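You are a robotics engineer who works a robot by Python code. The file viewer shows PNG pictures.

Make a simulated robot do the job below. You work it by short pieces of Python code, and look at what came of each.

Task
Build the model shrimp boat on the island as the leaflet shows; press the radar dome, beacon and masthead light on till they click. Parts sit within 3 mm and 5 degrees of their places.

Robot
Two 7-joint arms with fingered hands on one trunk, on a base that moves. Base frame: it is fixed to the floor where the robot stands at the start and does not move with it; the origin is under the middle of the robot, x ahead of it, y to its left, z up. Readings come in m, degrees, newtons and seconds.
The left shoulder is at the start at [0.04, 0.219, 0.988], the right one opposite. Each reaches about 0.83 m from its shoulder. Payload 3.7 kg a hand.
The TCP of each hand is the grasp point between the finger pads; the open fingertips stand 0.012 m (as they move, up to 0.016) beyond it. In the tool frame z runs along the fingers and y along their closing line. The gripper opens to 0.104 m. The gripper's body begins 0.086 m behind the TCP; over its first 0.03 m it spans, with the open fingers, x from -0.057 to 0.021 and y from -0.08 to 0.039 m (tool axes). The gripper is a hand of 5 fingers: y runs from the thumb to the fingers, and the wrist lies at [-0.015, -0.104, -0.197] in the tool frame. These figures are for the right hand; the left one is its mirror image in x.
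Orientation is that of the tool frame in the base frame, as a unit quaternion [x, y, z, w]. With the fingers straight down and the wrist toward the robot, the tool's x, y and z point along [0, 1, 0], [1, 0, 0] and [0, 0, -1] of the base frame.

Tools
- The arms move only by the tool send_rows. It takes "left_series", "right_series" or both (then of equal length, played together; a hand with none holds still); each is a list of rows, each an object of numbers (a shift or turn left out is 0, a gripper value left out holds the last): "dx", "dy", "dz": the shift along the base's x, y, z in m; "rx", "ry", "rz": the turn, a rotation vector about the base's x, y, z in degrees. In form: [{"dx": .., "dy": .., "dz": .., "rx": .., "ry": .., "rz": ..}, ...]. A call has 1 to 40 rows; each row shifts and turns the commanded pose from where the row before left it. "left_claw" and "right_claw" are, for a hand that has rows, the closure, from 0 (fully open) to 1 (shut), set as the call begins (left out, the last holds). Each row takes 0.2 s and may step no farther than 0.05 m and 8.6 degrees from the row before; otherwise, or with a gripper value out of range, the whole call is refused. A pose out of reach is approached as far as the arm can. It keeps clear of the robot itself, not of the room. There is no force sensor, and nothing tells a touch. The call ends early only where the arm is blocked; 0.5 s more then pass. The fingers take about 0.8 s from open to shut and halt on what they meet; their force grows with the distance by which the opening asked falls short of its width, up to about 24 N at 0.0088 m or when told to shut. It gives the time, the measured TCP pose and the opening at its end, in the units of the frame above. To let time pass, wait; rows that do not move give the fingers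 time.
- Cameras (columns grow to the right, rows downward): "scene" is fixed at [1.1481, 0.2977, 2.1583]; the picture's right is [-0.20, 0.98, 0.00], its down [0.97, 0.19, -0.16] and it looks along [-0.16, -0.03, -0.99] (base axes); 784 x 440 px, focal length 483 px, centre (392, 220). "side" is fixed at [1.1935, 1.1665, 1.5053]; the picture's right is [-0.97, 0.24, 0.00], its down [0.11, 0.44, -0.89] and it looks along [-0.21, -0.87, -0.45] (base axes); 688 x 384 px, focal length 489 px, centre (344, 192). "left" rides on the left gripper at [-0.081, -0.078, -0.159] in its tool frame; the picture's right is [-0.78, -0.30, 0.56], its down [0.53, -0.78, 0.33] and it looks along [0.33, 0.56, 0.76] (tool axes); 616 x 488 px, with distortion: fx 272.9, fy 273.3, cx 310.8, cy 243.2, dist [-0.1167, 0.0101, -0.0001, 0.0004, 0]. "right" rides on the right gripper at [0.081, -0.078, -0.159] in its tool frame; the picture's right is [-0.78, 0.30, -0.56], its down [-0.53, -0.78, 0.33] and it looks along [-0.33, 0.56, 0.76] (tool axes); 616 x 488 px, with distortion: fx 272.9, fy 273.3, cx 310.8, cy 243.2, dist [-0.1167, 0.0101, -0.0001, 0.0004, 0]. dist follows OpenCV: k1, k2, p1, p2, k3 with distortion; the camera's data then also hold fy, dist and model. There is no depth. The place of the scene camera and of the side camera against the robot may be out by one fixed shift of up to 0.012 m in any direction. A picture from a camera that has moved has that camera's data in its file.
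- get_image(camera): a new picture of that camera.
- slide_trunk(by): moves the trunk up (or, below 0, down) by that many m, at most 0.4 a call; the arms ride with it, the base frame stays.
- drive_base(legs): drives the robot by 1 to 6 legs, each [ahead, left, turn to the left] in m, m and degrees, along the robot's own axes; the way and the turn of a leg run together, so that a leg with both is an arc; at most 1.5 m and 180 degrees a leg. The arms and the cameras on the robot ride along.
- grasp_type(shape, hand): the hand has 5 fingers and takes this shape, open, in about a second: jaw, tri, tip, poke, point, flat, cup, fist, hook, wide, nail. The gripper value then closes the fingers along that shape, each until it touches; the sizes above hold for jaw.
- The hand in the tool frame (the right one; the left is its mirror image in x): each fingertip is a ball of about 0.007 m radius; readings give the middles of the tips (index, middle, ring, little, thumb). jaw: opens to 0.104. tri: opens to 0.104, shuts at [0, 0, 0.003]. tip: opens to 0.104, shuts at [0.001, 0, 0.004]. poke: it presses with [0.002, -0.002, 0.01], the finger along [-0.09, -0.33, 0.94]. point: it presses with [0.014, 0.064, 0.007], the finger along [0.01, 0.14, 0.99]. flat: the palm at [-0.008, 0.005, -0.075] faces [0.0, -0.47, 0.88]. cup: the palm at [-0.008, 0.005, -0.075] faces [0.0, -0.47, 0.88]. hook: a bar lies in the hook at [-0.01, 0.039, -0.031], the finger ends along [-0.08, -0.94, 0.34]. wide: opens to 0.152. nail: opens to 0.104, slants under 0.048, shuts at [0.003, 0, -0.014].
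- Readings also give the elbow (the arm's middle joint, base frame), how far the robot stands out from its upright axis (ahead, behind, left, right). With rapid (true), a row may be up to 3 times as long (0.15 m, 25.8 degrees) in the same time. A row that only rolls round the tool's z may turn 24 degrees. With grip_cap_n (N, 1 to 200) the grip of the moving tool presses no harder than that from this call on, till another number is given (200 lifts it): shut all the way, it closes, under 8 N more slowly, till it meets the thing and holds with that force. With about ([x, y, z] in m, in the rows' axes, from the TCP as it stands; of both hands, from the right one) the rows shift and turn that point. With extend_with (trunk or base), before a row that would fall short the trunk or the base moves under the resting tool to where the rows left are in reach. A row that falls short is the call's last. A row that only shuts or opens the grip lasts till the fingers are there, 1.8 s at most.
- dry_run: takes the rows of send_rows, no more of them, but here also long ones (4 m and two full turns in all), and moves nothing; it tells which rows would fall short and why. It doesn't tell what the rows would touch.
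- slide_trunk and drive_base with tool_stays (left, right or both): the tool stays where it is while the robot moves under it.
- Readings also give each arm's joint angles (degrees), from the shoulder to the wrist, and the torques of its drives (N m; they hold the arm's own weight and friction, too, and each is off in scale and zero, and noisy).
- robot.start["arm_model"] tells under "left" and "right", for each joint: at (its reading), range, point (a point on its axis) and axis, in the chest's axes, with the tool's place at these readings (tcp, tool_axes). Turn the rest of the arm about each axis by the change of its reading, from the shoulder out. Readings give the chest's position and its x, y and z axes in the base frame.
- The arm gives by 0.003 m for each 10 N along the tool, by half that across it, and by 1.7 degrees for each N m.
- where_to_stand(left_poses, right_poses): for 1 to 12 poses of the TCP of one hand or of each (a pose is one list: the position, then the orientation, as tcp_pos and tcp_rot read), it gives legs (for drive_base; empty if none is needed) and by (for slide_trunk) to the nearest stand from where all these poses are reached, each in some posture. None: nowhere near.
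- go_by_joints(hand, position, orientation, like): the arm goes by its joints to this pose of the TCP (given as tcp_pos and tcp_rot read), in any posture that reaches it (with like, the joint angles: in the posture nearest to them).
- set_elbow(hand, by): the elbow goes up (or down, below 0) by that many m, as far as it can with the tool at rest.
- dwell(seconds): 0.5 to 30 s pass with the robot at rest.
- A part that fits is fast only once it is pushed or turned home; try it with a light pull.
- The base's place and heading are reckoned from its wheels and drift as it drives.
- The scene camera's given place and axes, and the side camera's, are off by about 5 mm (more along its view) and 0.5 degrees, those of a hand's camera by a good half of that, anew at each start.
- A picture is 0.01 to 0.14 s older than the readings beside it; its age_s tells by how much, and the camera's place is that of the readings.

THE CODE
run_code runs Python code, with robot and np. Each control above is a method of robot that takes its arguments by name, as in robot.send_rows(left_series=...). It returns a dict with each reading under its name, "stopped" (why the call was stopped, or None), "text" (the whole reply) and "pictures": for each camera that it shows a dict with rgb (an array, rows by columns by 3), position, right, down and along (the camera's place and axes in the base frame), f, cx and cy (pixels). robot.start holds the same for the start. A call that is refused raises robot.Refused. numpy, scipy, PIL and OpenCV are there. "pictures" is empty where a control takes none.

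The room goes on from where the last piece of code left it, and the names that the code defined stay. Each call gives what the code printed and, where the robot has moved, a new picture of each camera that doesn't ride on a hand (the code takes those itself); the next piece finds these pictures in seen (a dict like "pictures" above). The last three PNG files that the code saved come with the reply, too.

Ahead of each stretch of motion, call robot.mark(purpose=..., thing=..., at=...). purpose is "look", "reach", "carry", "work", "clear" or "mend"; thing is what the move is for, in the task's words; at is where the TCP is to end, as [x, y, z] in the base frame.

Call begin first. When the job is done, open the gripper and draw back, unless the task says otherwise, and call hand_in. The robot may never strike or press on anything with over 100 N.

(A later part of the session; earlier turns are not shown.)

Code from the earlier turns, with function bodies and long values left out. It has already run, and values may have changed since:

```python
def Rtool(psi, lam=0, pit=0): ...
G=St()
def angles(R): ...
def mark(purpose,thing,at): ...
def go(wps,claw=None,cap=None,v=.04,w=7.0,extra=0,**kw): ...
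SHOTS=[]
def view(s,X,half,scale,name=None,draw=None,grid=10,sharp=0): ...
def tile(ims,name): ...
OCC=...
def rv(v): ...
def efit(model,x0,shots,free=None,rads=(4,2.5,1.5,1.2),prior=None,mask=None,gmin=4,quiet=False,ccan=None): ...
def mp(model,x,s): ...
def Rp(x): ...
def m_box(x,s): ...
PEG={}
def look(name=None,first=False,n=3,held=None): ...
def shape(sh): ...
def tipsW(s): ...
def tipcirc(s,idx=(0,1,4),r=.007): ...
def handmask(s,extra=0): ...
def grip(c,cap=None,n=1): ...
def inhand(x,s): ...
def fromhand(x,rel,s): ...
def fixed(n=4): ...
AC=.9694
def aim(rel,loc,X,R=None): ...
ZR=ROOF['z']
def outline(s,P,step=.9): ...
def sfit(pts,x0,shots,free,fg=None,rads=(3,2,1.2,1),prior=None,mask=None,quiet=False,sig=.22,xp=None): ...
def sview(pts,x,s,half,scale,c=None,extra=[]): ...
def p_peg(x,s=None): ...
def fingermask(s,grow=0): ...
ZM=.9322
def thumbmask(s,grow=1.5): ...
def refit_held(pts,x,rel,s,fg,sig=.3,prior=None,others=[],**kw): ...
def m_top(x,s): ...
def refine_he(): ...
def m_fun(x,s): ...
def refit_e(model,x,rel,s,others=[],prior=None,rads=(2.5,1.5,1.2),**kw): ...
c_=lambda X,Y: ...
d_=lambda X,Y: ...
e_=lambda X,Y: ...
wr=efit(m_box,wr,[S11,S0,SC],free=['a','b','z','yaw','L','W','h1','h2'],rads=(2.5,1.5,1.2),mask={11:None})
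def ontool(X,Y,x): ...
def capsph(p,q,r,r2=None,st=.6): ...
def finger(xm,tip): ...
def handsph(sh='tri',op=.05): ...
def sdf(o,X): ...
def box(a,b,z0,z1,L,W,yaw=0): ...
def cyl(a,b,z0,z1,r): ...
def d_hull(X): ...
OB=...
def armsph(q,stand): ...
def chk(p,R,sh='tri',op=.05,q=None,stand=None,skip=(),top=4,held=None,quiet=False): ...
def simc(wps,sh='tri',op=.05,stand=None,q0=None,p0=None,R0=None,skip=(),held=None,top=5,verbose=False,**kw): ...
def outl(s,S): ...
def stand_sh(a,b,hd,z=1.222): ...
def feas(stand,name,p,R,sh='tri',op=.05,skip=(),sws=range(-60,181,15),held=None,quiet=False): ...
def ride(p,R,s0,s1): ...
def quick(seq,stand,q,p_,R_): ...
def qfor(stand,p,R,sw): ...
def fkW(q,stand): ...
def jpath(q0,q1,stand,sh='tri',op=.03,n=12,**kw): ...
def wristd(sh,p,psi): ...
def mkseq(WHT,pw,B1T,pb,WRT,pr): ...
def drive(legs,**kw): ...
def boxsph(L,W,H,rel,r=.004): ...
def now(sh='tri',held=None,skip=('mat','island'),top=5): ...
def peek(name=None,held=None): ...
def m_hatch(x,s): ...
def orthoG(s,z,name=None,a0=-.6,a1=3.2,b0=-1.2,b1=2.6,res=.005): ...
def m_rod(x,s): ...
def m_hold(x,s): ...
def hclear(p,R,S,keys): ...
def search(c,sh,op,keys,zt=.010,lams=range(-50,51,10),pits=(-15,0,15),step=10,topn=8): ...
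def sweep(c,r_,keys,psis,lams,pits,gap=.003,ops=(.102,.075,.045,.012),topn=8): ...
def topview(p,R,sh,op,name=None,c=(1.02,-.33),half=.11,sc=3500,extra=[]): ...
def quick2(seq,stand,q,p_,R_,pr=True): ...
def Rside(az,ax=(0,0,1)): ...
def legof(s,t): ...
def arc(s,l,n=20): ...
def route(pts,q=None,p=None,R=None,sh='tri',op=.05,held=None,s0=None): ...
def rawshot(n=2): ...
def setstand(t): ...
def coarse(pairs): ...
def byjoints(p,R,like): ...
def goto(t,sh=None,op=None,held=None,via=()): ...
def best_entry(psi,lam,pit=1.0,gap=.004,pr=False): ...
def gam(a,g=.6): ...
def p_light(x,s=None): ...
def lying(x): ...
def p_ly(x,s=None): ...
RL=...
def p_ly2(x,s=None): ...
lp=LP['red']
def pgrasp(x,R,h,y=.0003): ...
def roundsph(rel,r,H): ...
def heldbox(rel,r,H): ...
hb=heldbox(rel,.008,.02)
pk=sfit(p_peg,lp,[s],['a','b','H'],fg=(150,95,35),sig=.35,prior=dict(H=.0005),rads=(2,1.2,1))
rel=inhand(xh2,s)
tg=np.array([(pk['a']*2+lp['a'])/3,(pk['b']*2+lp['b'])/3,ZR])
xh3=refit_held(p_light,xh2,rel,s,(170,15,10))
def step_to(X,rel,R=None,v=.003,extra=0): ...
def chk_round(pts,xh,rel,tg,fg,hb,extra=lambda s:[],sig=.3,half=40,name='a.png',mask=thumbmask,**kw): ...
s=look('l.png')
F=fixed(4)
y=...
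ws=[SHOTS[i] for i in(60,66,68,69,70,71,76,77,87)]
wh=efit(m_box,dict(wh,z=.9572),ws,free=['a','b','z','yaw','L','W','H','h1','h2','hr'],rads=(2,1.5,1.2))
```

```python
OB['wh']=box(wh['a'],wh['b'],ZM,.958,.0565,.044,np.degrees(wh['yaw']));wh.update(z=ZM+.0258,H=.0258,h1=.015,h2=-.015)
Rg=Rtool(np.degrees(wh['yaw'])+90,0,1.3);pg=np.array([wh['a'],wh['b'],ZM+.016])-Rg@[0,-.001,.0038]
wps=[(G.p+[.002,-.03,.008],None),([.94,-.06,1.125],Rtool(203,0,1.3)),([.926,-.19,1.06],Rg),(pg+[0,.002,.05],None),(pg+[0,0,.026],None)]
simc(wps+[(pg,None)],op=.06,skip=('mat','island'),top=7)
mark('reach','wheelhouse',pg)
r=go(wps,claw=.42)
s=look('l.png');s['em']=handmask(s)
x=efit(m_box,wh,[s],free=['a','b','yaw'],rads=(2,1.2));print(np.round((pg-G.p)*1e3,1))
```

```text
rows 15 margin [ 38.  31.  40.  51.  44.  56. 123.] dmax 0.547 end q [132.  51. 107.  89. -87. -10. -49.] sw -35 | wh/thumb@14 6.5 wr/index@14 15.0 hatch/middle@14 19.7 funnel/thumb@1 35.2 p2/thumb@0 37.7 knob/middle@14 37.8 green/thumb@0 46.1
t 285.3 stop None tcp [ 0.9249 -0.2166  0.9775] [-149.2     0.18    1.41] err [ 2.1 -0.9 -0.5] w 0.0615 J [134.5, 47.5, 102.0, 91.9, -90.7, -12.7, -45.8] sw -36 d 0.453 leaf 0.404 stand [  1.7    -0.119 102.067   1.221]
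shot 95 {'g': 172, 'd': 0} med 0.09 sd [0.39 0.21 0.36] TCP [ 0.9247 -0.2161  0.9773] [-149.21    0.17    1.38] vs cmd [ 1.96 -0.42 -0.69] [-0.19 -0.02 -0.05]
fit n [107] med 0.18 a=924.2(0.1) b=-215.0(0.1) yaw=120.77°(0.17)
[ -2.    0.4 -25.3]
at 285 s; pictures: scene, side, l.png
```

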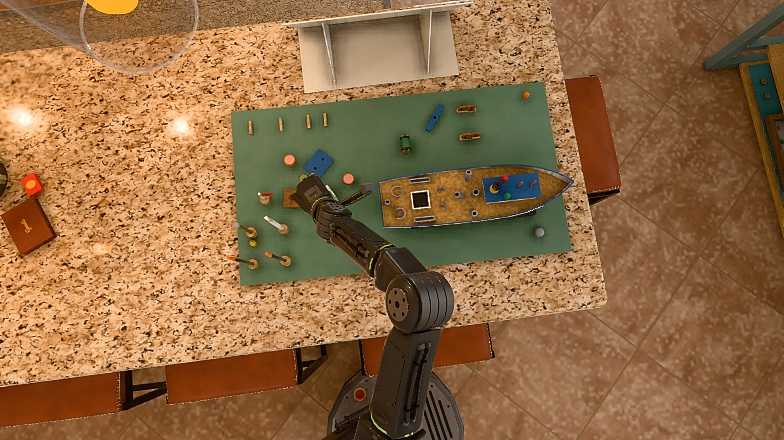

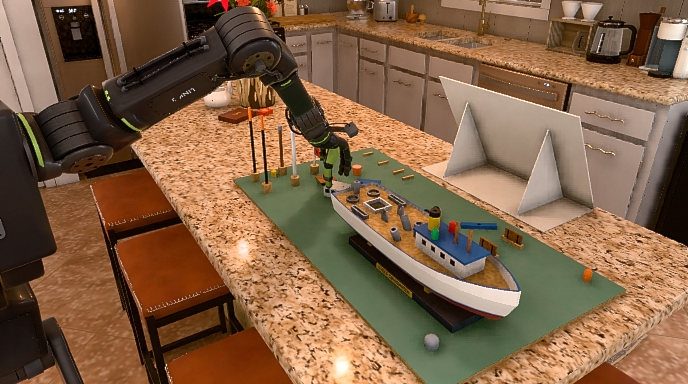

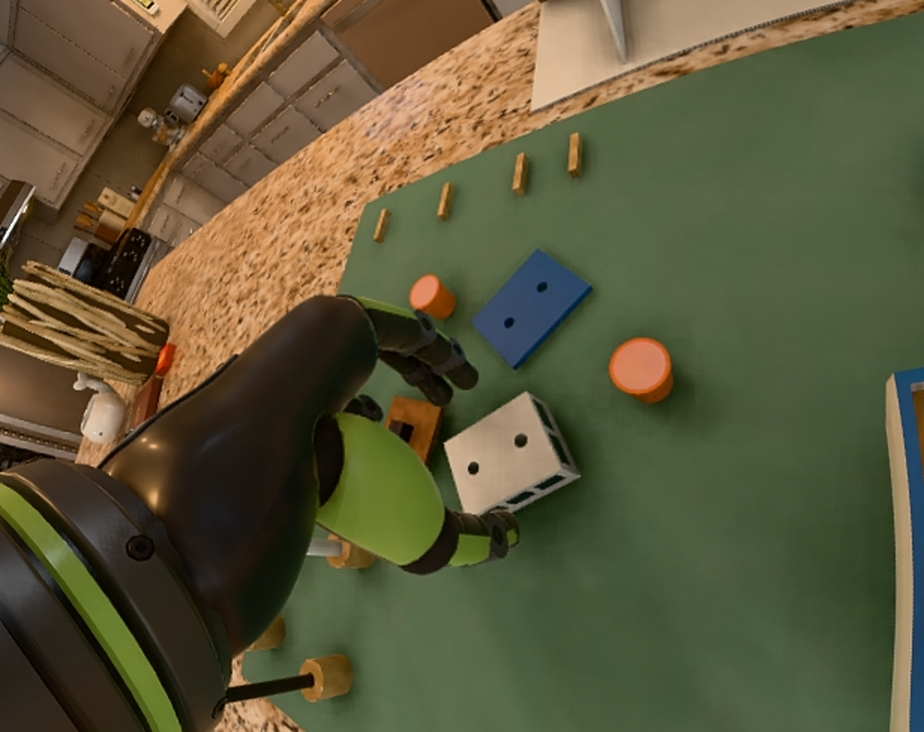

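```python
pg=np.array([x['a'],x['b'],ZM+.017])-Rg@[0,-.001,.0038]
r=go([(pg,Rg)],v=.013)
r=grip(1,5,n=4)
s=look();s['em']=handmask(s)
xw=efit(m_box,dict(x,tx=0,ty=0),[s],free=['a','b','z','yaw','tx','ty'],rads=(3,2,1.2),prior=dict(tx=.03,ty=.03,z=.0005))
relW=inhand(xw,s);print(relW[0]);OB.pop('wh');OCC.pop('wh')
heldW=boxsph(.0565,.044,.0258,relW);hb=np.array([[u,v,w] for u in(-.03,.03) for v in(-.024,.024) for w in(0,-.026)])@relW[1].T+relW[0]
PG=np.array([[PEG[k]['a'],PEG[k]['b']] for k in('p1','p2')]);pc=PG.mean(0);pyaw=np.arctan2(*(PG[0]-PG[1])[::-1]);print(pc,np.degrees(pyaw))
def Rfor(rel,Rpart): return Rpart@rel[1].T
Rp_=Rfor(relW,rv([0,0,pyaw]));print(angles(Rp_));pp_=aim(relW,[0,0,-.0258],[*pc,1.0955+.012],Rp_)
wps=[(G.p+[.001,.002,.04],None),([.93,-.15,1.09],Rtool(205,0,1.3)),([.955,.08,1.155],Rtool(190,0,1.3)),(pp_+[0,-.025,.022],Rp_),(pp_,None)]
simc(wps,op=.04,held=heldW,skip=('mat','island'),top=6)
```

```text
t 286.1 stop None tcp [ 0.9222 -0.2172  0.9545] [-149.09   -0.14    0.91] err [-1.2 -1.7  1.5] w 0.0615 J [134.2, 50.5, 105.0, 90.3, -84.1, -10.3, -52.8] sw -34 d 0.459 leaf 0.403 stand [  1.7    -0.119 102.067   1.221]
t 288.2 stop None tcp [ 0.9221 -0.2171  0.9545] [-149.09   -0.14    0.91] err [-1.3 -1.6  1.5] w 0.0392 J [134.2, 50.5, 105.0, 90.3, -84.1, -10.3, -52.7] sw -34 d 0.459 leaf 0.403 stand [  1.7    -0.119 102.067   1.221]
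tips [[-0.0084, 0.0248, 0.0035], [0.008, 0.025, 0.0047], [0.0241, -0.0071, -0.0633], [0.0355, -0.0067, -0.0689], [-0.0008, -0.0302, 0.0035]]
shot 96 {'g': 232, 'd': 0} med 0.09 sd [0.3  0.16 0.26] TCP [ 0.9228 -0.2159  0.9538] [-149.13   -0.13    1.08] vs cmd [-0.62 -0.39  0.77] [ 0.22 -0.13  0.02]
fit n [77] med 0.11 a=924.8(0.1) b=-214.8(0.2) z=957.6(0.3) yaw=121.22°(0.17) tx=-1.29°(0.27) ty=-0.48°(0.31)
[ 0.0001 -0.0022 -0.0038]
[0.9694 0.2639] 89.52780776253707
[179.2   -1.48   0.83]
rows 16 margin [ 37.  29.  44.  51.  46.  60. 133.] dmax 0.557 end q [ 107.    8.   97.   56. -118.  -54.   17.] sw -74 | p1/held@15 12.0 p2/held@15 12.0 hatch/held@0 24.2 wr/index@0 29.1 green/held@15 36.3 red/held@15 36.8
at 288 s; pictures: scene, side
```

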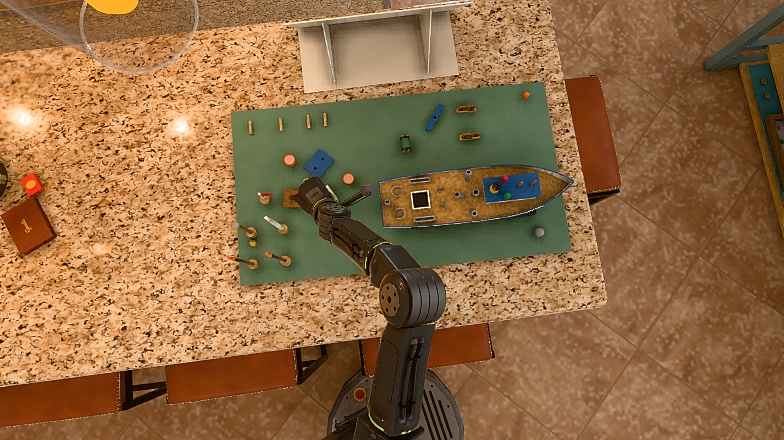

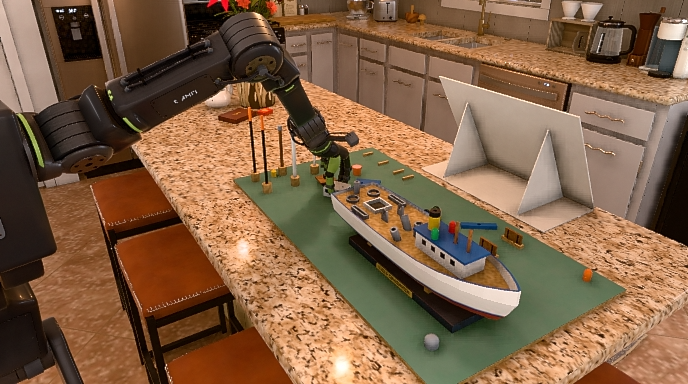

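```python
Rp_=Rtool(179.3,0,1.0);pp_=aim(relW,[0,0,-.0258],[*pc,1.0955+.012],Rp_);wps[-2:]=[(pp_+[0,-.025,.022],Rp_),(pp_,None)]
mark('carry','wheelhouse',pp_-[0,0,.053])
r=go(wps)
def chk_box(xh,rel,hb,half=60,extra=lambda s:[],use=(),model=m_box,prior=None,rads=(3,2,1.2),name='a.png',shot=None):
    s=shot or look(held=hb);s['em']=handmask(s);F=fixed(4) if use else [];oth=[F[i] for i in use]
    y=efit(model,fromhand(xh,rel,s),[s]+oth,free=['a','b','z','yaw','tx','ty'],rads=rads,prior=prior or dict(tx=.08,ty=.08,z=.001))
    c=[y['a'],y['b'],y['z']];tile([gam(view(s,c,half,400/half,draw=[mp(model,y,s)]+extra(s)),.8)]+[view(k,c,28,10,draw=[mp(model,y,k)]+extra(k)) for k in oth],name);return y,s
def holes(y,dz):
    R=Rp(y);return np.array([np.array([y['a'],y['b'],y['z']])+R@[h,0,dz] for h in(.015,-.015)])
pegs=lambda s:[np.vstack([outline(s,p_peg(dict(PEG[k],z=ZR,H=PEG[k]['z']-ZR,c=.0008)))[0] for k in('p1','p2')])]
y,s=chk_box(xw,relW,hb,extra=pegs,use=(1,));relW=inhand(y,s);xw=y
print(relW[0],np.round((holes(y,-.0258)-np.c_[PG,[1.0955]*2])*1e3,2))
```

```text
t 291.9 stop None tcp [0.9661 0.2649 1.1296] [179.31  -0.16   1.12] err [-1.1  0.2  0.1] w 0.0384 J [106.9, 7.0, 96.0, 58.2, -117.6, -54.8, 15.6] sw -75 d 0.552 leaf 0.481 stand [  1.7    -0.118 102.065   1.22 ]
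shot 97 {'g': 313, 'd': 52} med 0.07 sd [0.07 0.13 0.11] TCP [0.9657 0.2666 1.1294] [179.24  -0.26   1.06] vs cmd [-1.46  1.93 -0.09] [ 0.26  0.06 -0.06]
fit n [80, 126] med 0.12 a=967.9(0.1) b=266.3(0.1) z=1133.8(0.2) yaw=89.23°(0.20) tx=1.78°(0.19) ty=-0.24°(0.30)
crop 97 u=X/6.66667+251.5 v=Y/6.66667+239.5 (800, 800)
crop side* u=X/10+439.5 v=Y/10+175.5 (560, 560)
[ 0.0003 -0.0021 -0.0044] [[-1.26  3.1  12.98]
 [-1.41  3.19 12.05]]
at 292 s; pictures: scene, side, a.png
```

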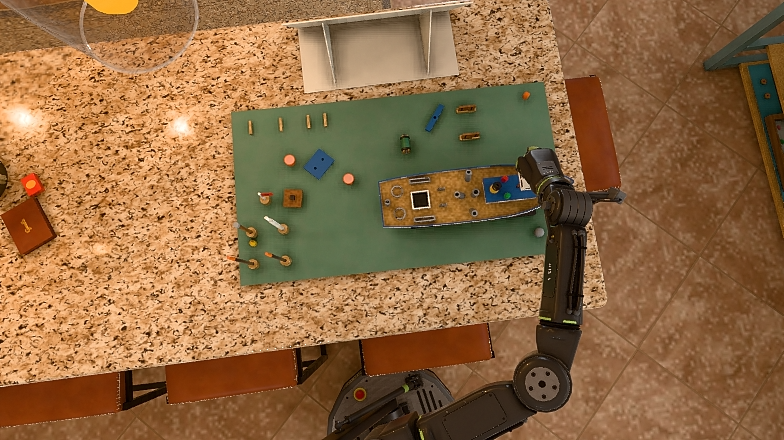

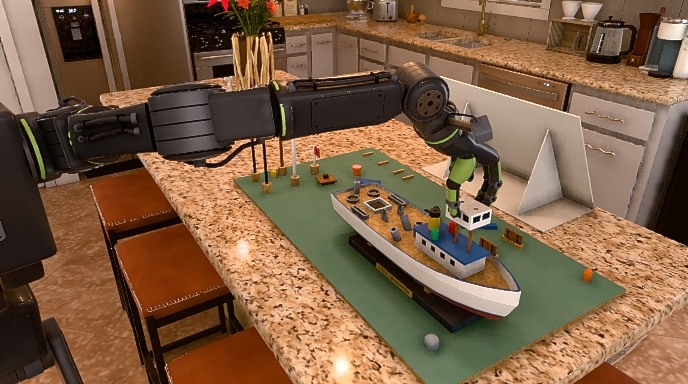

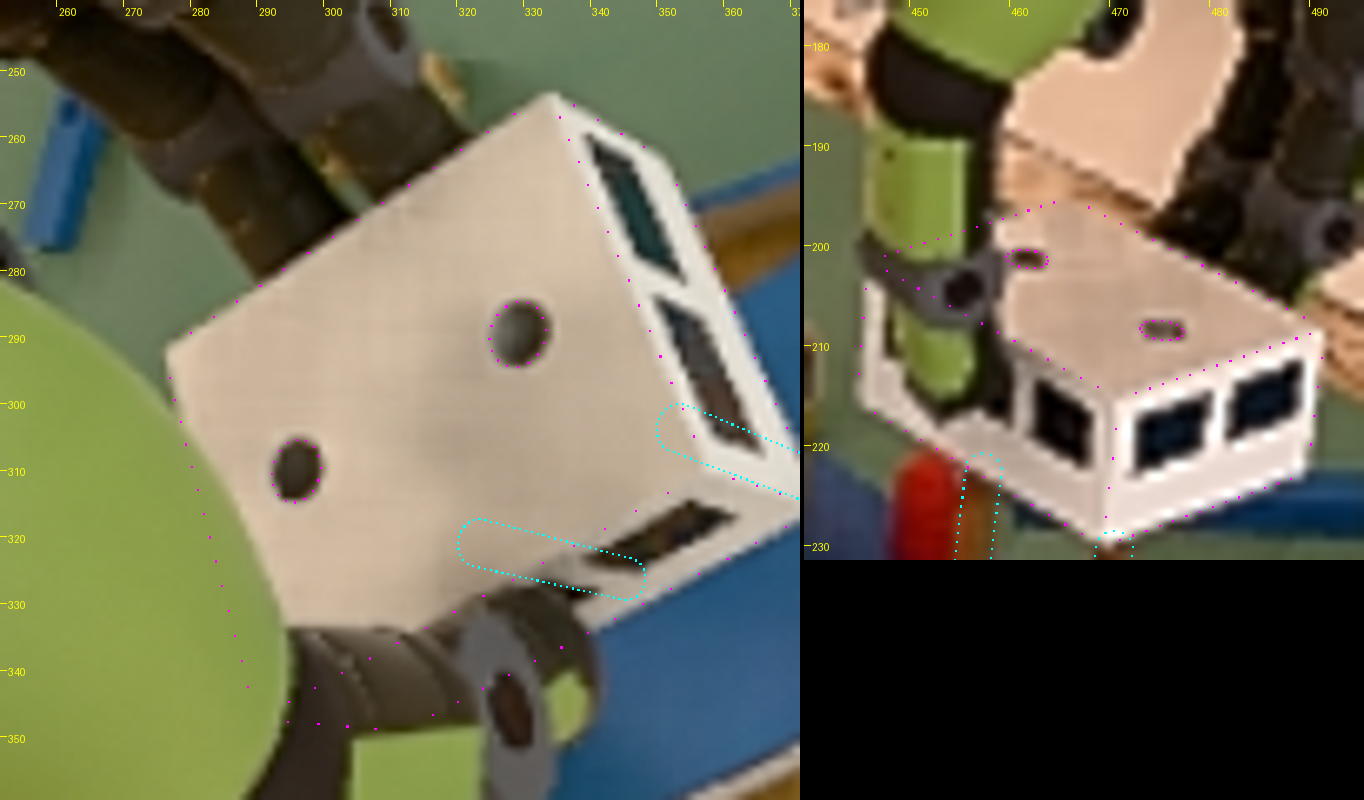

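```python
Rpart=rv([0,0,np.radians(89.7)]);Rp_=Rfor(relW,Rpart)
r=go([(aim(relW,[0,0,-.0258],[*pc,1.0955+.0025],Rp_),Rp_)],v=.004)
y,s=chk_box(xw,relW,hb,extra=pegs,use=(1,));relW=inhand(y,s);xw=y
print(relW[0],np.round((holes(y,-.0258)-np.c_[PG,[1.0955]*2])*1e3,2))
```

```text
t 292.9 stop None tcp [0.9685 0.2619 1.1199] [179.54   1.88   1.17] err [ 1.3 -2.2  0.5] w 0.0383 J [105.2, 6.5, 95.4, 58.2, -118.2, -55.3, 16.3] sw -77 d 0.552 leaf 0.481 stand [  1.7    -0.118 102.063   1.22 ]
shot 98 {'g': 339, 'd': 60} med 0.06 sd [0.06 0.12 0.06] TCP [0.9681 0.2633 1.12  ] [179.62   1.82   1.18] vs cmd [ 0.89 -0.77  0.58] [-0.3  -0.1  -0.05]
fit n [80, 121] med 0.09 a=970.4(0.1) b=263.2(0.1) z=1124.4(0.2) yaw=89.57°(0.17) tx=-0.05°(0.18) ty=0.11°(0.33)
crop 98 u=X/6.66667+250.5 v=Y/6.66667+239.5 (800, 800)
crop side* u=X/10+436.5 v=Y/10+180.5 (560, 560)
[ 0.0003 -0.0022 -0.0045] [[ 0.92 -0.81  3.13]
 [ 0.94 -0.73  3.16]]
at 293 s; pictures: scene, side, a.png
```

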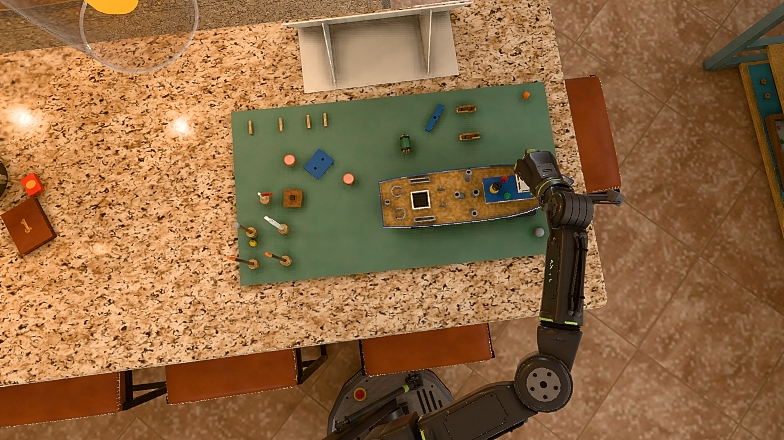

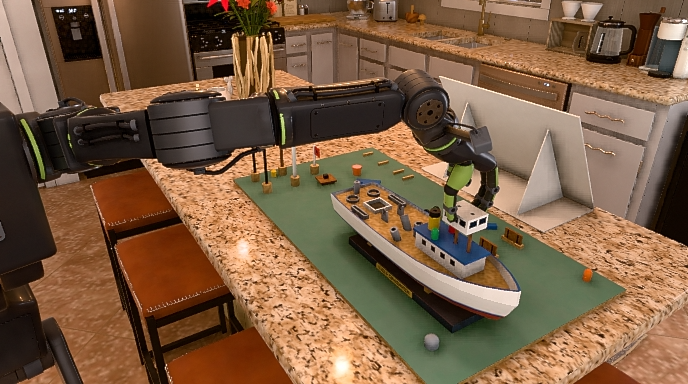

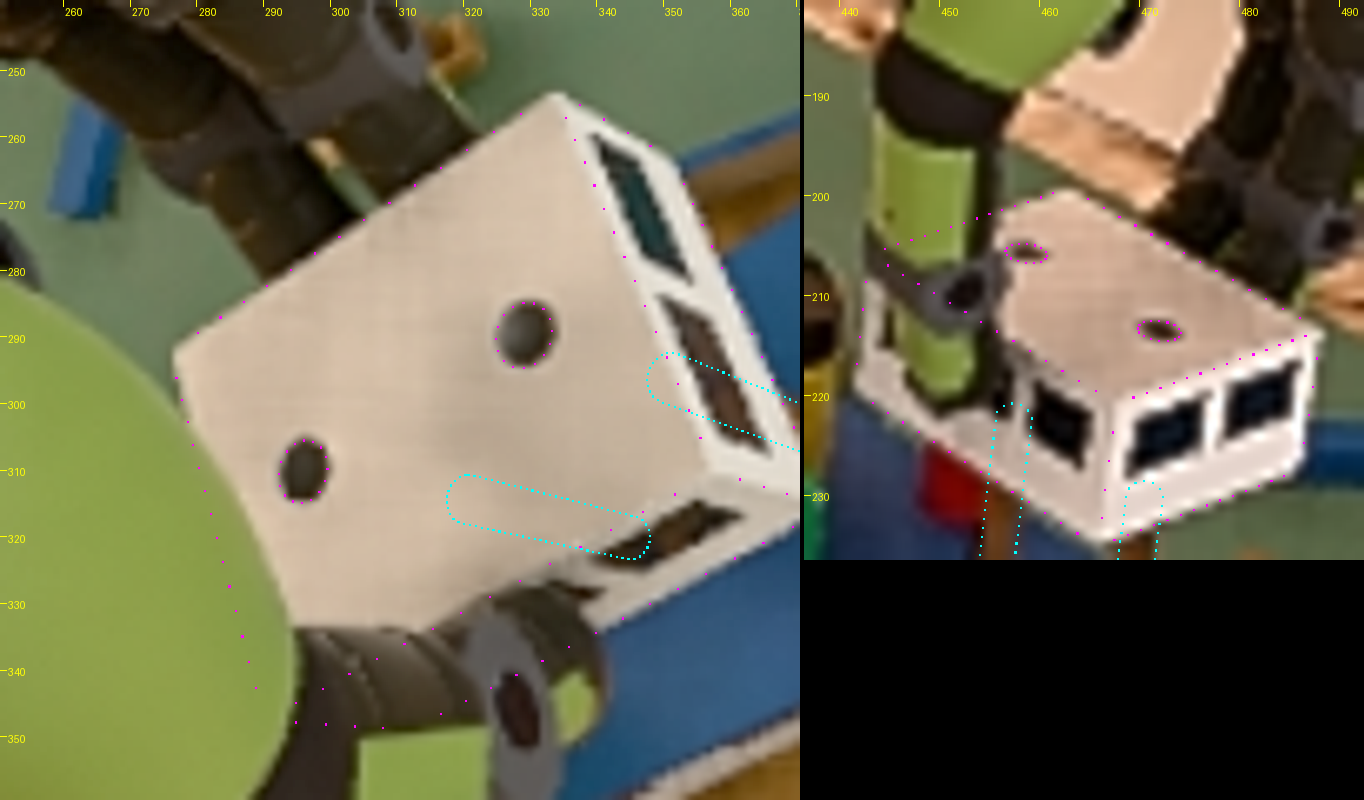

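```python
p1=aim(relW,[0,0,-.0258],[*pc,1.0955+.0015]);p2=p1-[0,0,.0065]
r=go([(p1,None),(p2,None)],v=.002)
y,s=chk_box(xw,relW,hb,extra=pegs,use=(1,))
print(inhand(y,s)[0],np.round((holes(y,-.0258)-np.c_[PG,[1.0955]*2])*1e3,2))
```

```text
t 294.3 stop None tcp [0.9671 0.2641 1.1115] [179.7    1.88   1.17] err [-0.  -0.  -0.3] w 0.0383 J [104.2, 6.7, 95.6, 58.1, -117.6, -54.7, 16.5] sw -77 d 0.553 leaf 0.478 stand [  1.7    -0.118 102.065   1.22 ]
shot 99 {'g': 433, 'd': 82} med 0.06 sd [0.05 0.1  0.05] TCP [0.9666 0.2642 1.1112] [179.64   1.87   1.15] vs cmd [-0.54  0.04 -0.68] [-0.05 -0.03  0.03]
fit n [80, 122] med 0.09 a=968.8(0.1) b=263.8(0.1) z=1115.5(0.2) yaw=89.47°(0.16) tx=0.07°(0.19) ty=-0.04°(0.33)
crop 99 u=X/6.66667+250.5 v=Y/6.66667+239.5 (800, 800)
crop side* u=X/10+436.5 v=Y/10+185.5 (560, 560)
[ 0.0005 -0.0021 -0.0044] [[-0.55 -0.1  -5.78]
 [-0.58 -0.03 -5.81]]
at 294 s; pictures: scene, side, a.png
```

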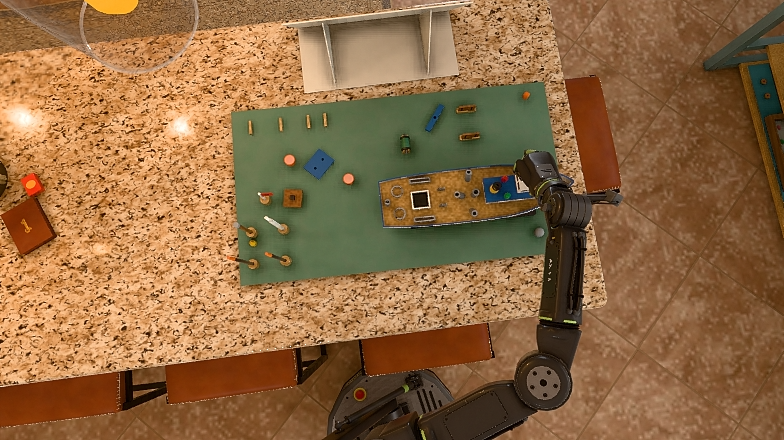

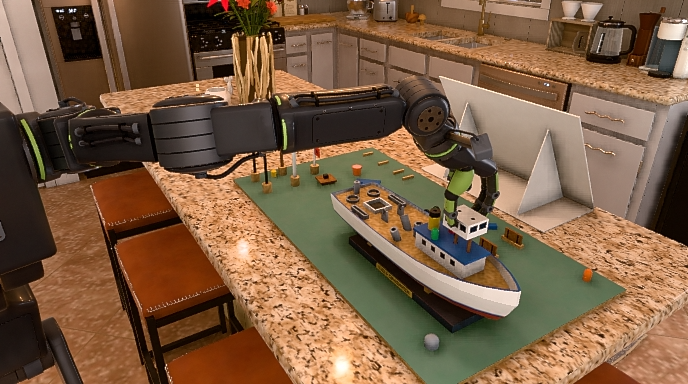

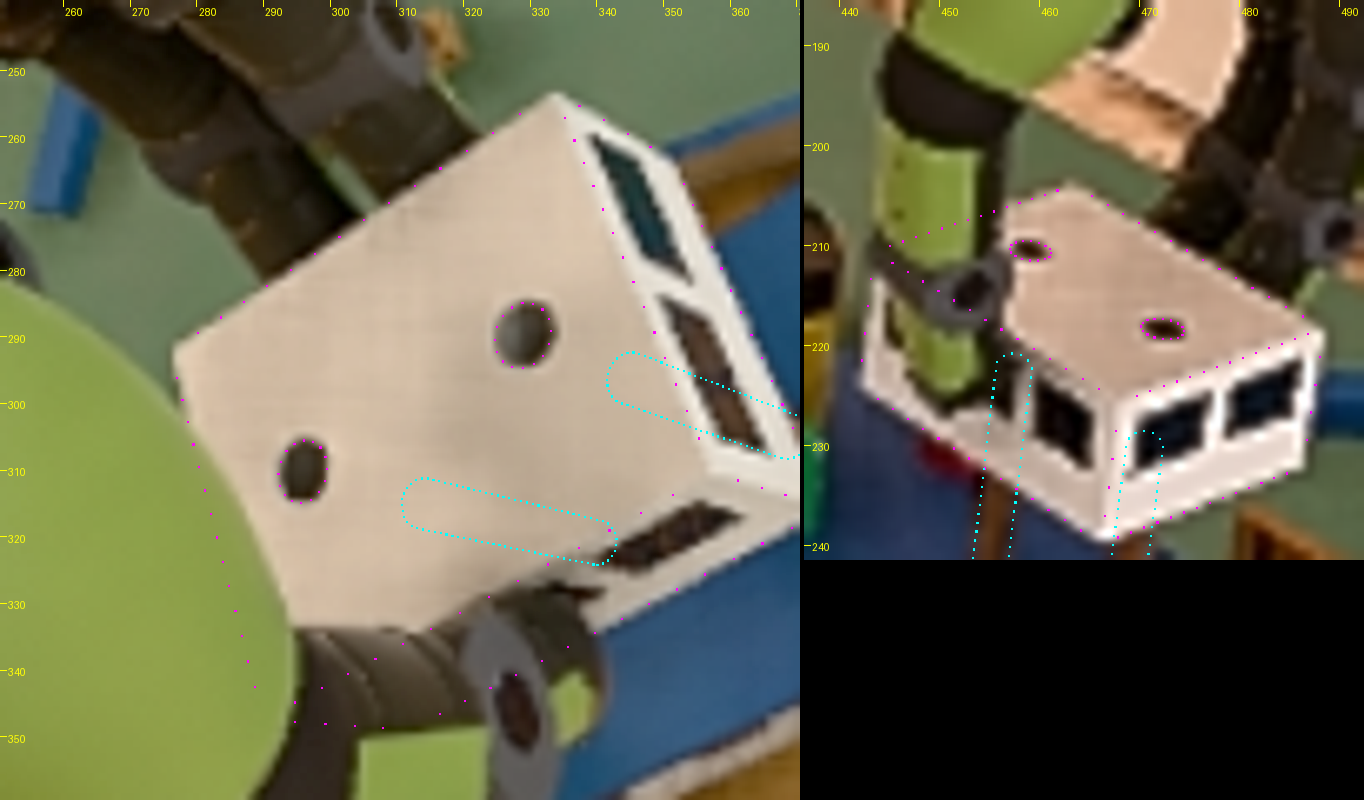

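```python
relW=inhand(y,s);xw=y
p2=aim(relW,[0,0,-.0258],[*pc,ZR-.0005])
r=go([(p2,None)],v=.007)
y,s=chk_box(xw,relW,hb,extra=pegs,use=(1,))
print(inhand(y,s)[0],np.round((holes(y,-.0258)-np.c_[PG,[ZR]*2])*1e3,2))
```

```text
t 296.2 stop None tcp [0.9675 0.2631 1.0746] [179.7    1.79   1.24] err [ 0.4 -1.1 -0.5] w 0.0383 J [101.3, 6.1, 98.3, 60.4, -116.0, -50.6, 16.1] sw -76 d 0.547 leaf 0.472 stand [  1.7    -0.118 102.067   1.222]
shot 100 {'g': 492, 'd': 110} med 0.08 sd [0.04 0.07 0.05] TCP [0.9672 0.2638 1.0758] [179.63   1.82   1.15] vs cmd [ 0.04 -0.45  0.67] [ 0.05  0.   -0.02]
fit n [78, 120] med 0.11 a=969.3(0.1) b=263.3(0.1) z=1080.0(0.2) yaw=89.52°(0.17) tx=0.38°(0.20) ty=0.13°(0.38)
crop 100 u=X/6.66667+250.5 v=Y/6.66667+239.5 (800, 800)
crop side* u=X/10+433.5 v=Y/10+204.5 (560, 560)
[ 0.0006 -0.002  -0.0042] [[-0.15 -0.45  0.1 ]
 [-0.15 -0.38 -0.1 ]]
at 296 s; pictures: scene, side, a.png
```

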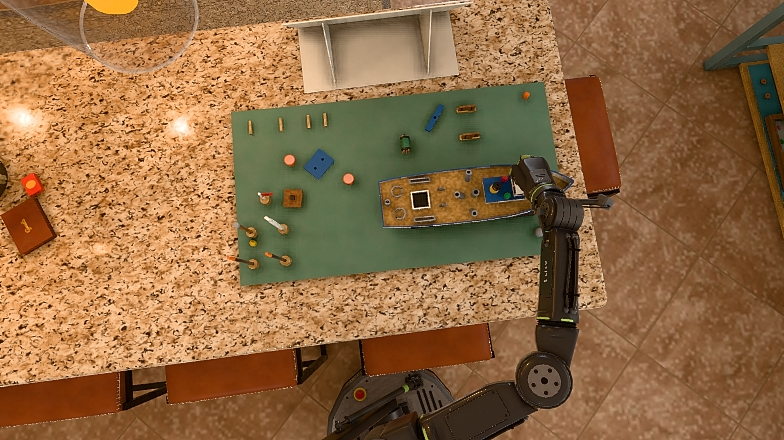

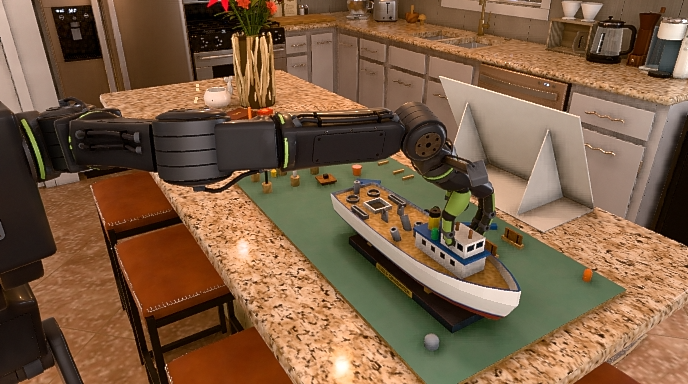

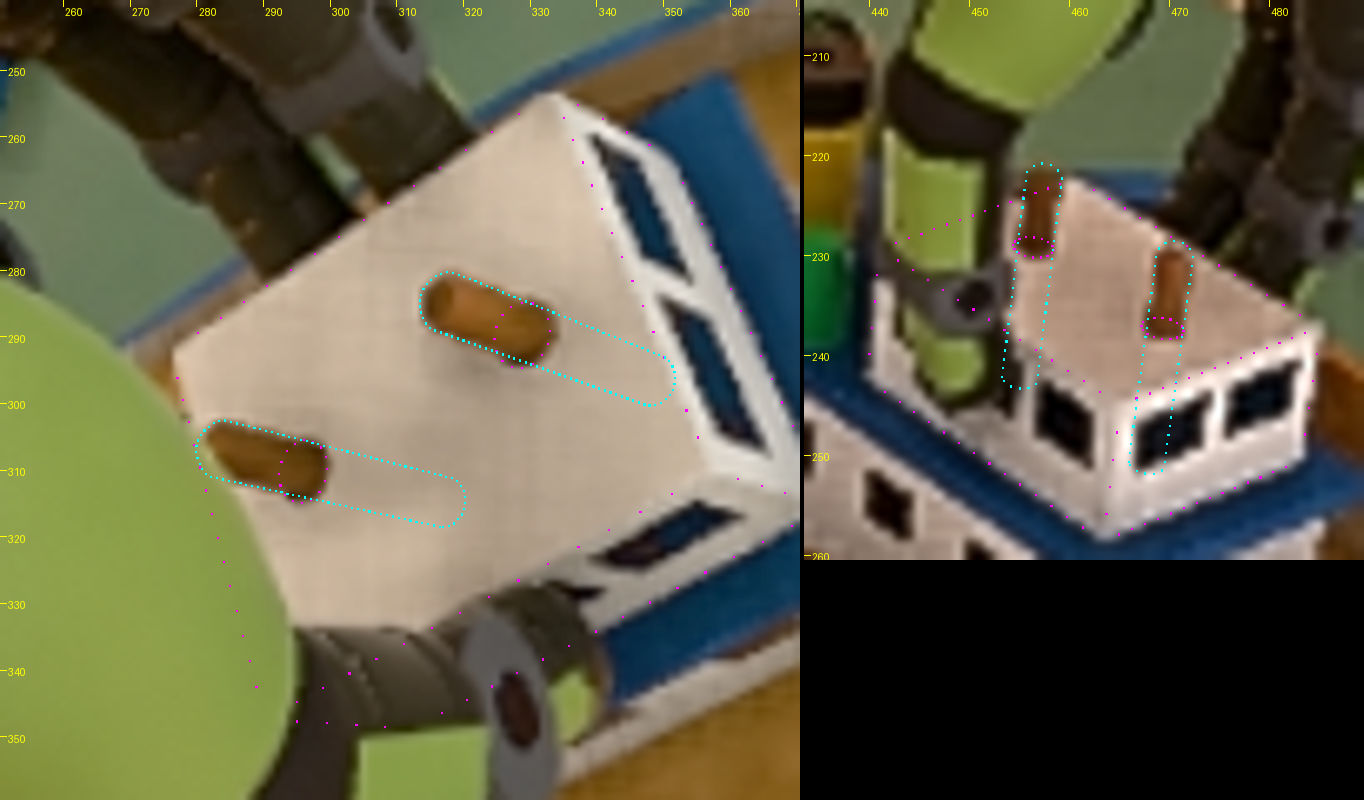

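```python
ZW=1.0800
mark('clear','wheelhouse',G.p+[0,0,.05])
r=grip(.42,200,n=1)
OB['wh']=box(pc[0],pc[1],ZR,ZW,.044,.0565);OCC['cab']=np.array([[u,v,w] for u in(AC-.03,AC+.03) for v in(.17,.302) for w in(1.0175,1.11)])
Rg=Rtool(np.degrees(wr['yaw'])+270,0,.7);pg=np.array([wr['a'],wr['b'],.934])
wps=[(G.p+[0,0,.045],None),(G.p+[-.005,-.06,.07],Rtool(184)),([.9,-.03,1.11],Rtool(208)),([.838,-.195,1.03],Rg),(pg+[0,0,.04],None)]
q,p_,R_=simc(wps,op=.06,skip=('mat','island'),top=6);chk(p_,R_,'nail',.104,skip=('mat','island'))
simc([(pg-[0,0,.012],None)],sh='nail',op=.055,q0=q,p0=p_,R0=R_,skip=('mat','island'))
```

```text
t 297.5 stop None tcp [0.9675 0.263  1.0747] [179.7    1.79   1.24] err [ 0.3 -0.8 -1.1] w 0.0614 J [101.3, 6.2, 98.3, 60.4, -116.0, -50.6, 16.1] sw -76 d 0.547 leaf 0.471 stand [  1.7    -0.118 102.067   1.222]
tips [[-0.0088, 0.0374, 0.0042], [0.0094, 0.038, 0.0046], [0.0252, -0.0077, -0.0563], [0.0365, -0.0076, -0.065], [0.0006, -0.0374, 0.003]]
rows 17 margin [ 58.  31.  43.  47.  45.  58. 146.] dmax 0.571 end q [  92.   58.  104.   49. -117.  -43.   26.] sw -75 | wh/thumb@0 5.7 cabin/thumb@0 22.3 b2/middle@16 23.0 p2/ring@0 24.9 p1/thumb@0 27.5 wr/thumb@16 27.6
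b1/thumb 19.1 b2/index 24.3 wr/thumb 40.0 stick2/index 63.4
rows 2 margin [ 83.  82.  32.  44.  46.  74. 142.] dmax 0.578 end q [  82.   60.  115.   46. -118.  -40.   30.] sw -75 | wr/thumb@1 1.2 b2/ring@1 18.6 b1/thumb@1 27.9 hatch/little@1 39.5 stick2/index@1 54.0
at 297 s; pictures: scene, side
```

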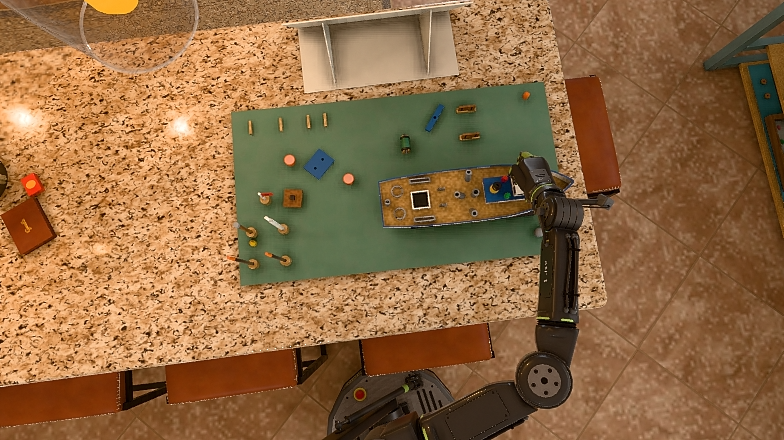

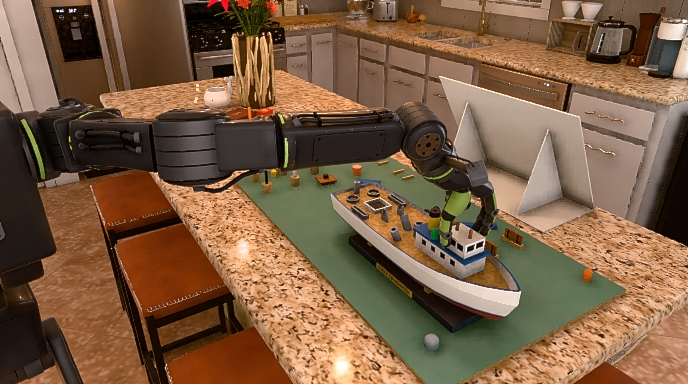

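```python
mark('reach','wheelhouse roof',pg)
r=go([(G.p+[0,0,.045],None),(G.p+[-.005,-.06,.07],Rtool(184)),([.92,-.07,1.105],Rtool(208))])
r=shape('nail')
s=look('l.png');s['em']=handmask(s)
wps=[([.85,-.185,1.04],Rg),(pg+[.002,.002,.05],None),(pg+[0,0,.022],None)]
simc(wps,sh='nail',op=.075,skip=('mat','island'),top=4)
r=go(wps,claw=.42)
s=look();s['em']=handmask(s)
x=efit(m_box,wr,[s],free=['a','b','yaw'],rads=(2,1.2));print(np.round((pg-G.p)*1e3,1))
view(s,pg,(70,70),6,'a.png',draw=[mp(m_box,x,s),tipcirc(s,(0,4))])
```

```text
t 300.3 stop None tcp [ 0.92   -0.0713  1.105 ] [-151.66    0.03    0.36] err [-0.  -1.3  0. ] w 0.0614 J [117.4, 23.5, 91.8, 87.7, -114.1, -41.6, -2.8] sw -64 d 0.468 leaf 0.416 stand [  1.7    -0.118 102.067   1.222]
nail 0.0961 [[-0.0001, 0.0563, 0.0023], [0.0094, -0.0035, -0.0448], [0.0252, -0.0077, -0.0563], [0.0359, -0.0072, -0.0618], [0.0, -0.0592, 0.0017]]
shot 101 {'g': 181, 'd': 60} med 0.17 sd [0.06 0.06 0.07] TCP [ 0.9197 -0.0707  1.1049] [-151.76    0.03    0.27] vs cmd [-0.32 -0.67 -0.11] [-0.15  0.22  0.24]
rows 8 margin [ 55.  50.  39.  46.  46.  68. 145.] dmax 0.573 end q [  89.   59.  108.   48. -118.  -42.   27.] sw -74 | wr/thumb@7 14.7 b2/index@7 22.2 b1/thumb@7 25.0 fs/thumb@0 42.0
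t 305.4 stop None tcp [ 0.824  -0.2231  0.9553] [-134.18   -0.2     0.64] err [-2.2 -1.5 -0.7] w 0.0604 J [92.0, 58.0, 107.3, 51.9, -117.4, -40.0, 24.0] sw -72 d 0.566 leaf 0.293 stand [  1.7    -0.118 102.067   1.221]
shot 102 {'g': 339, 'd': 0} med 0.08 sd [0.22 0.11 0.18] TCP [ 0.826  -0.2225  0.9553] [-134.09   -0.21    0.7 ] vs cmd [-0.19 -0.88 -0.73] [ 0.14  0.15 -0.08]
fit n [75] med 0.10 a=826.9(0.1) b=-220.6(0.1) yaw=-43.97°(0.19)
[  0.2   0.9 -21.3]
crop 102 u=X/6+260.5 v=Y/6+233.5 (840, 840)
at 305 s; pictures: scene, side, l.png, a.png
```

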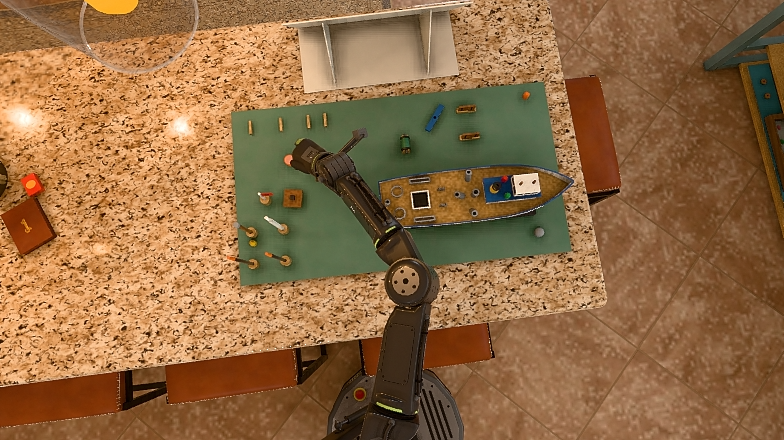

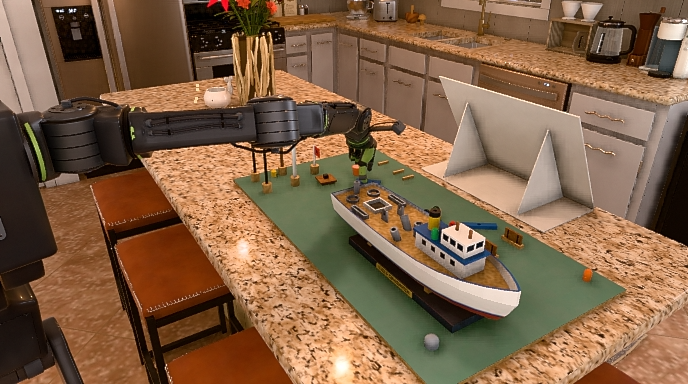

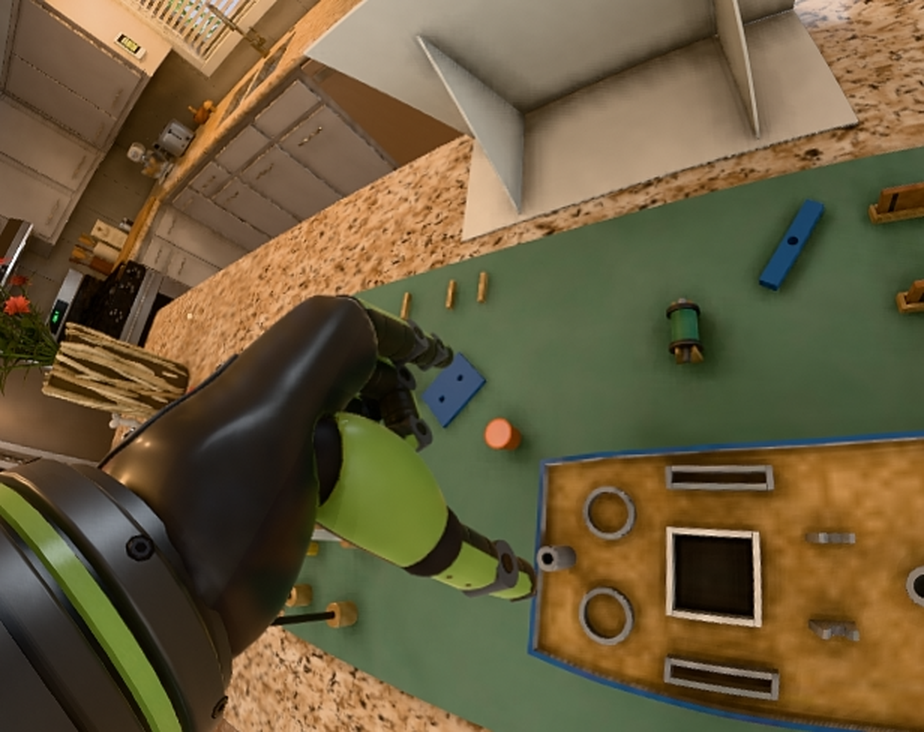

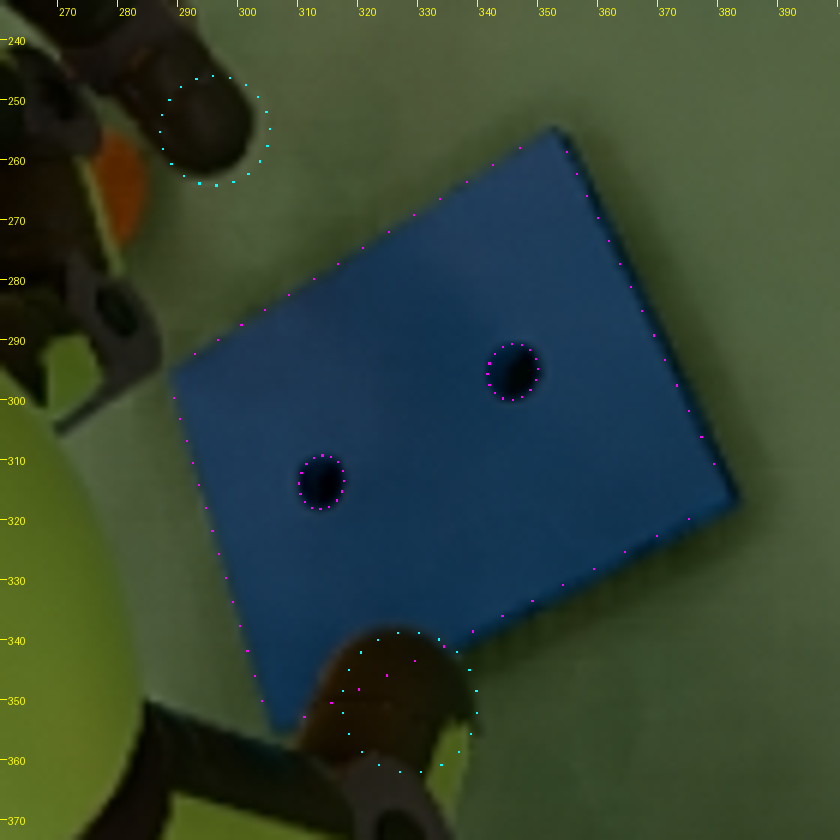

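```python
wr.update(x);pg=np.array([wr['a'],wr['b'],.9340])
r=go([(pg+[0,0,.006],Rg),(pg,None)],v=.009)
s=look();print(np.round(tipsW(s)[[0,4]],4),np.round((pg-G.p)*1e3,1))
dz=G.p[2]-.9338;dxy=np.r_[(pg-G.p)[:2]*.7,0]
go([(G.p+dxy-[0,0,.0075+dz],None)],claw=.483,v=.003,extra=1);print(np.array(G.last['left_fingertips'])[[0,4]])
go([(G.p-[0,0,.0045],None)],claw=1,cap=11,v=.0017,extra=4);print(np.array(G.last['left_fingertips'])[[0,4]])
go([(G.p+[0,0,.0035],None)],v=.0009,extra=1);print(np.array(G.last['left_fingertips'])[[0,4]])
s=peek();s['em']=handmask(s)
xr=efit(m_box,dict(wr,tx=0,ty=0),[s],free=['a','b','z','yaw','tx','ty'],rads=(3,2,1.2),prior=dict(z=.0005,tx=.05,ty=.05));relR=inhand(xr,s);print(relR[0])
mark('carry','wheelhouse roof',[*pc,1.075])
go([(G.p+[0,0,.02],None)],v=.007);print(np.array(G.last['left_fingertips'])[[0,4]])
hb=np.array([[u,v,w] for u in(-.035,.035) for v in(-.028,.028) for w in(0,-.006)])@relR[1].T+relR[0];OB.pop('wr');OCC.pop('wr')
y,s=chk_box(xr,relR,hb,rads=(4,3,2,1.2),prior=dict(z=.0005,tx=.1,ty=.1));print(inhand(y,s)[0])
```

```text
t 306.4 stop None tcp [ 0.8274 -0.2198  0.9341] [-134.29   -0.2     0.64] err [0.5 0.7 0.1] w 0.0604 J [88.0, 58.1, 111.3, 51.1, -117.1, -38.5, 25.2] sw -72 d 0.568 leaf 0.296 stand [  1.7    -0.118 102.069   1.221]
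shot 103 {'g': 392, 'd': 0} med 0.09 sd [0.12 0.07 0.1 ] TCP [ 0.8272 -0.2201  0.9348] [-134.17   -0.18    0.71] vs cmd [0.3  0.48 0.77] [ 0.12  0.13 -0.15]
[[ 0.802  -0.2473  0.9392]
 [ 0.8537 -0.1929  0.9399]] [-0.3 -0.5 -0.8]
t 307.9 stop None tcp [ 0.8269 -0.2207  0.9288] [-134.28   -0.17    0.75] err [-0.1 -0.3  2.5] w 0.0548 J [85.9, 58.5, 112.9, 50.0, -117.2, -38.3, 26.1] sw -73 d 0.570 leaf 0.297 stand [  1.7    -0.118 102.07    1.221]
[[-0.0015  0.0297 -0.0083]
 [ 0.     -0.0319 -0.0106]]
t 309.6 stop None tcp [ 0.8281 -0.2206  0.9269] [-134.39   -0.39    0.8 ] err [ 1.2 -0.2  5.1] w 0.053 J [85.2, 58.6, 113.5, 49.6, -117.1, -38.1, 26.3] sw -73 d 0.571 leaf 0.297 stand [  1.7    -0.118 102.07    1.221]
[[-0.0012  0.0298 -0.0109]
 [-0.0005 -0.0314 -0.0112]]
t 310.9 stop None tcp [ 0.828  -0.2207  0.9272] [-134.28   -0.17    0.75] err [ 1.  -0.3  1.9] w 0.0536 J [85.5, 58.5, 113.2, 49.8, -117.0, -38.2, 26.1] sw -73 d 0.570 leaf 0.297 stand [  1.7    -0.118 102.07    1.22 ]
[[-0.0012  0.0298 -0.0109]
 [-0.0005 -0.0314 -0.0112]]
shot 104 {'g': 439, 'd': 0} med 0.07 sd [0.11 0.06 0.09] TCP [ 0.8273 -0.22    0.9269] [-134.2    -0.18    0.82] vs cmd [-0.66  0.78 -0.26] [-0.05  0.06  0.09]
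fit n [58] med 0.10 a=828.5(0.1) b=-218.9(0.3) z=937.2(0.4) yaw=-43.93°(0.21) tx=-0.54°(0.49) ty=-0.32°(0.42)
[ 0.     -0.0014 -0.0103]
t 312.2 stop None tcp [ 0.827  -0.2212  0.9449] [-134.17   -0.31    0.67] err [ 0.  -0.7 -0.4] w 0.0528 J [89.1, 57.7, 109.0, 51.7, -115.9, -39.7, 24.3] sw -74 d 0.566 leaf 0.295 stand [  1.7    -0.118 102.069   1.221]
[[-0.0012  0.0298 -0.0109]
 [-0.0015 -0.0303 -0.0123]]
shot 105 {'g': 434, 'd': 0} med 0.07 sd [0.1  0.06 0.1 ] TCP [ 0.8268 -0.2202  0.9445] [-134.11   -0.17    0.68] vs cmd [-0.15  0.28 -0.85] [ 0.02 -0.03  0.06]
fit n [57] med 0.15 a=826.8(0.1) b=-220.0(0.5) z=952.4(0.7) yaw=-42.93°(0.32) tx=-2.79°(0.73) ty=-3.40°(0.50)
crop 105 u=X/6.66667+247.5 v=Y/6.66667+235.5 (800, 800)
[-0.0002  0.     -0.008 ]
at 312 s; pictures: scene, side, a.png
```

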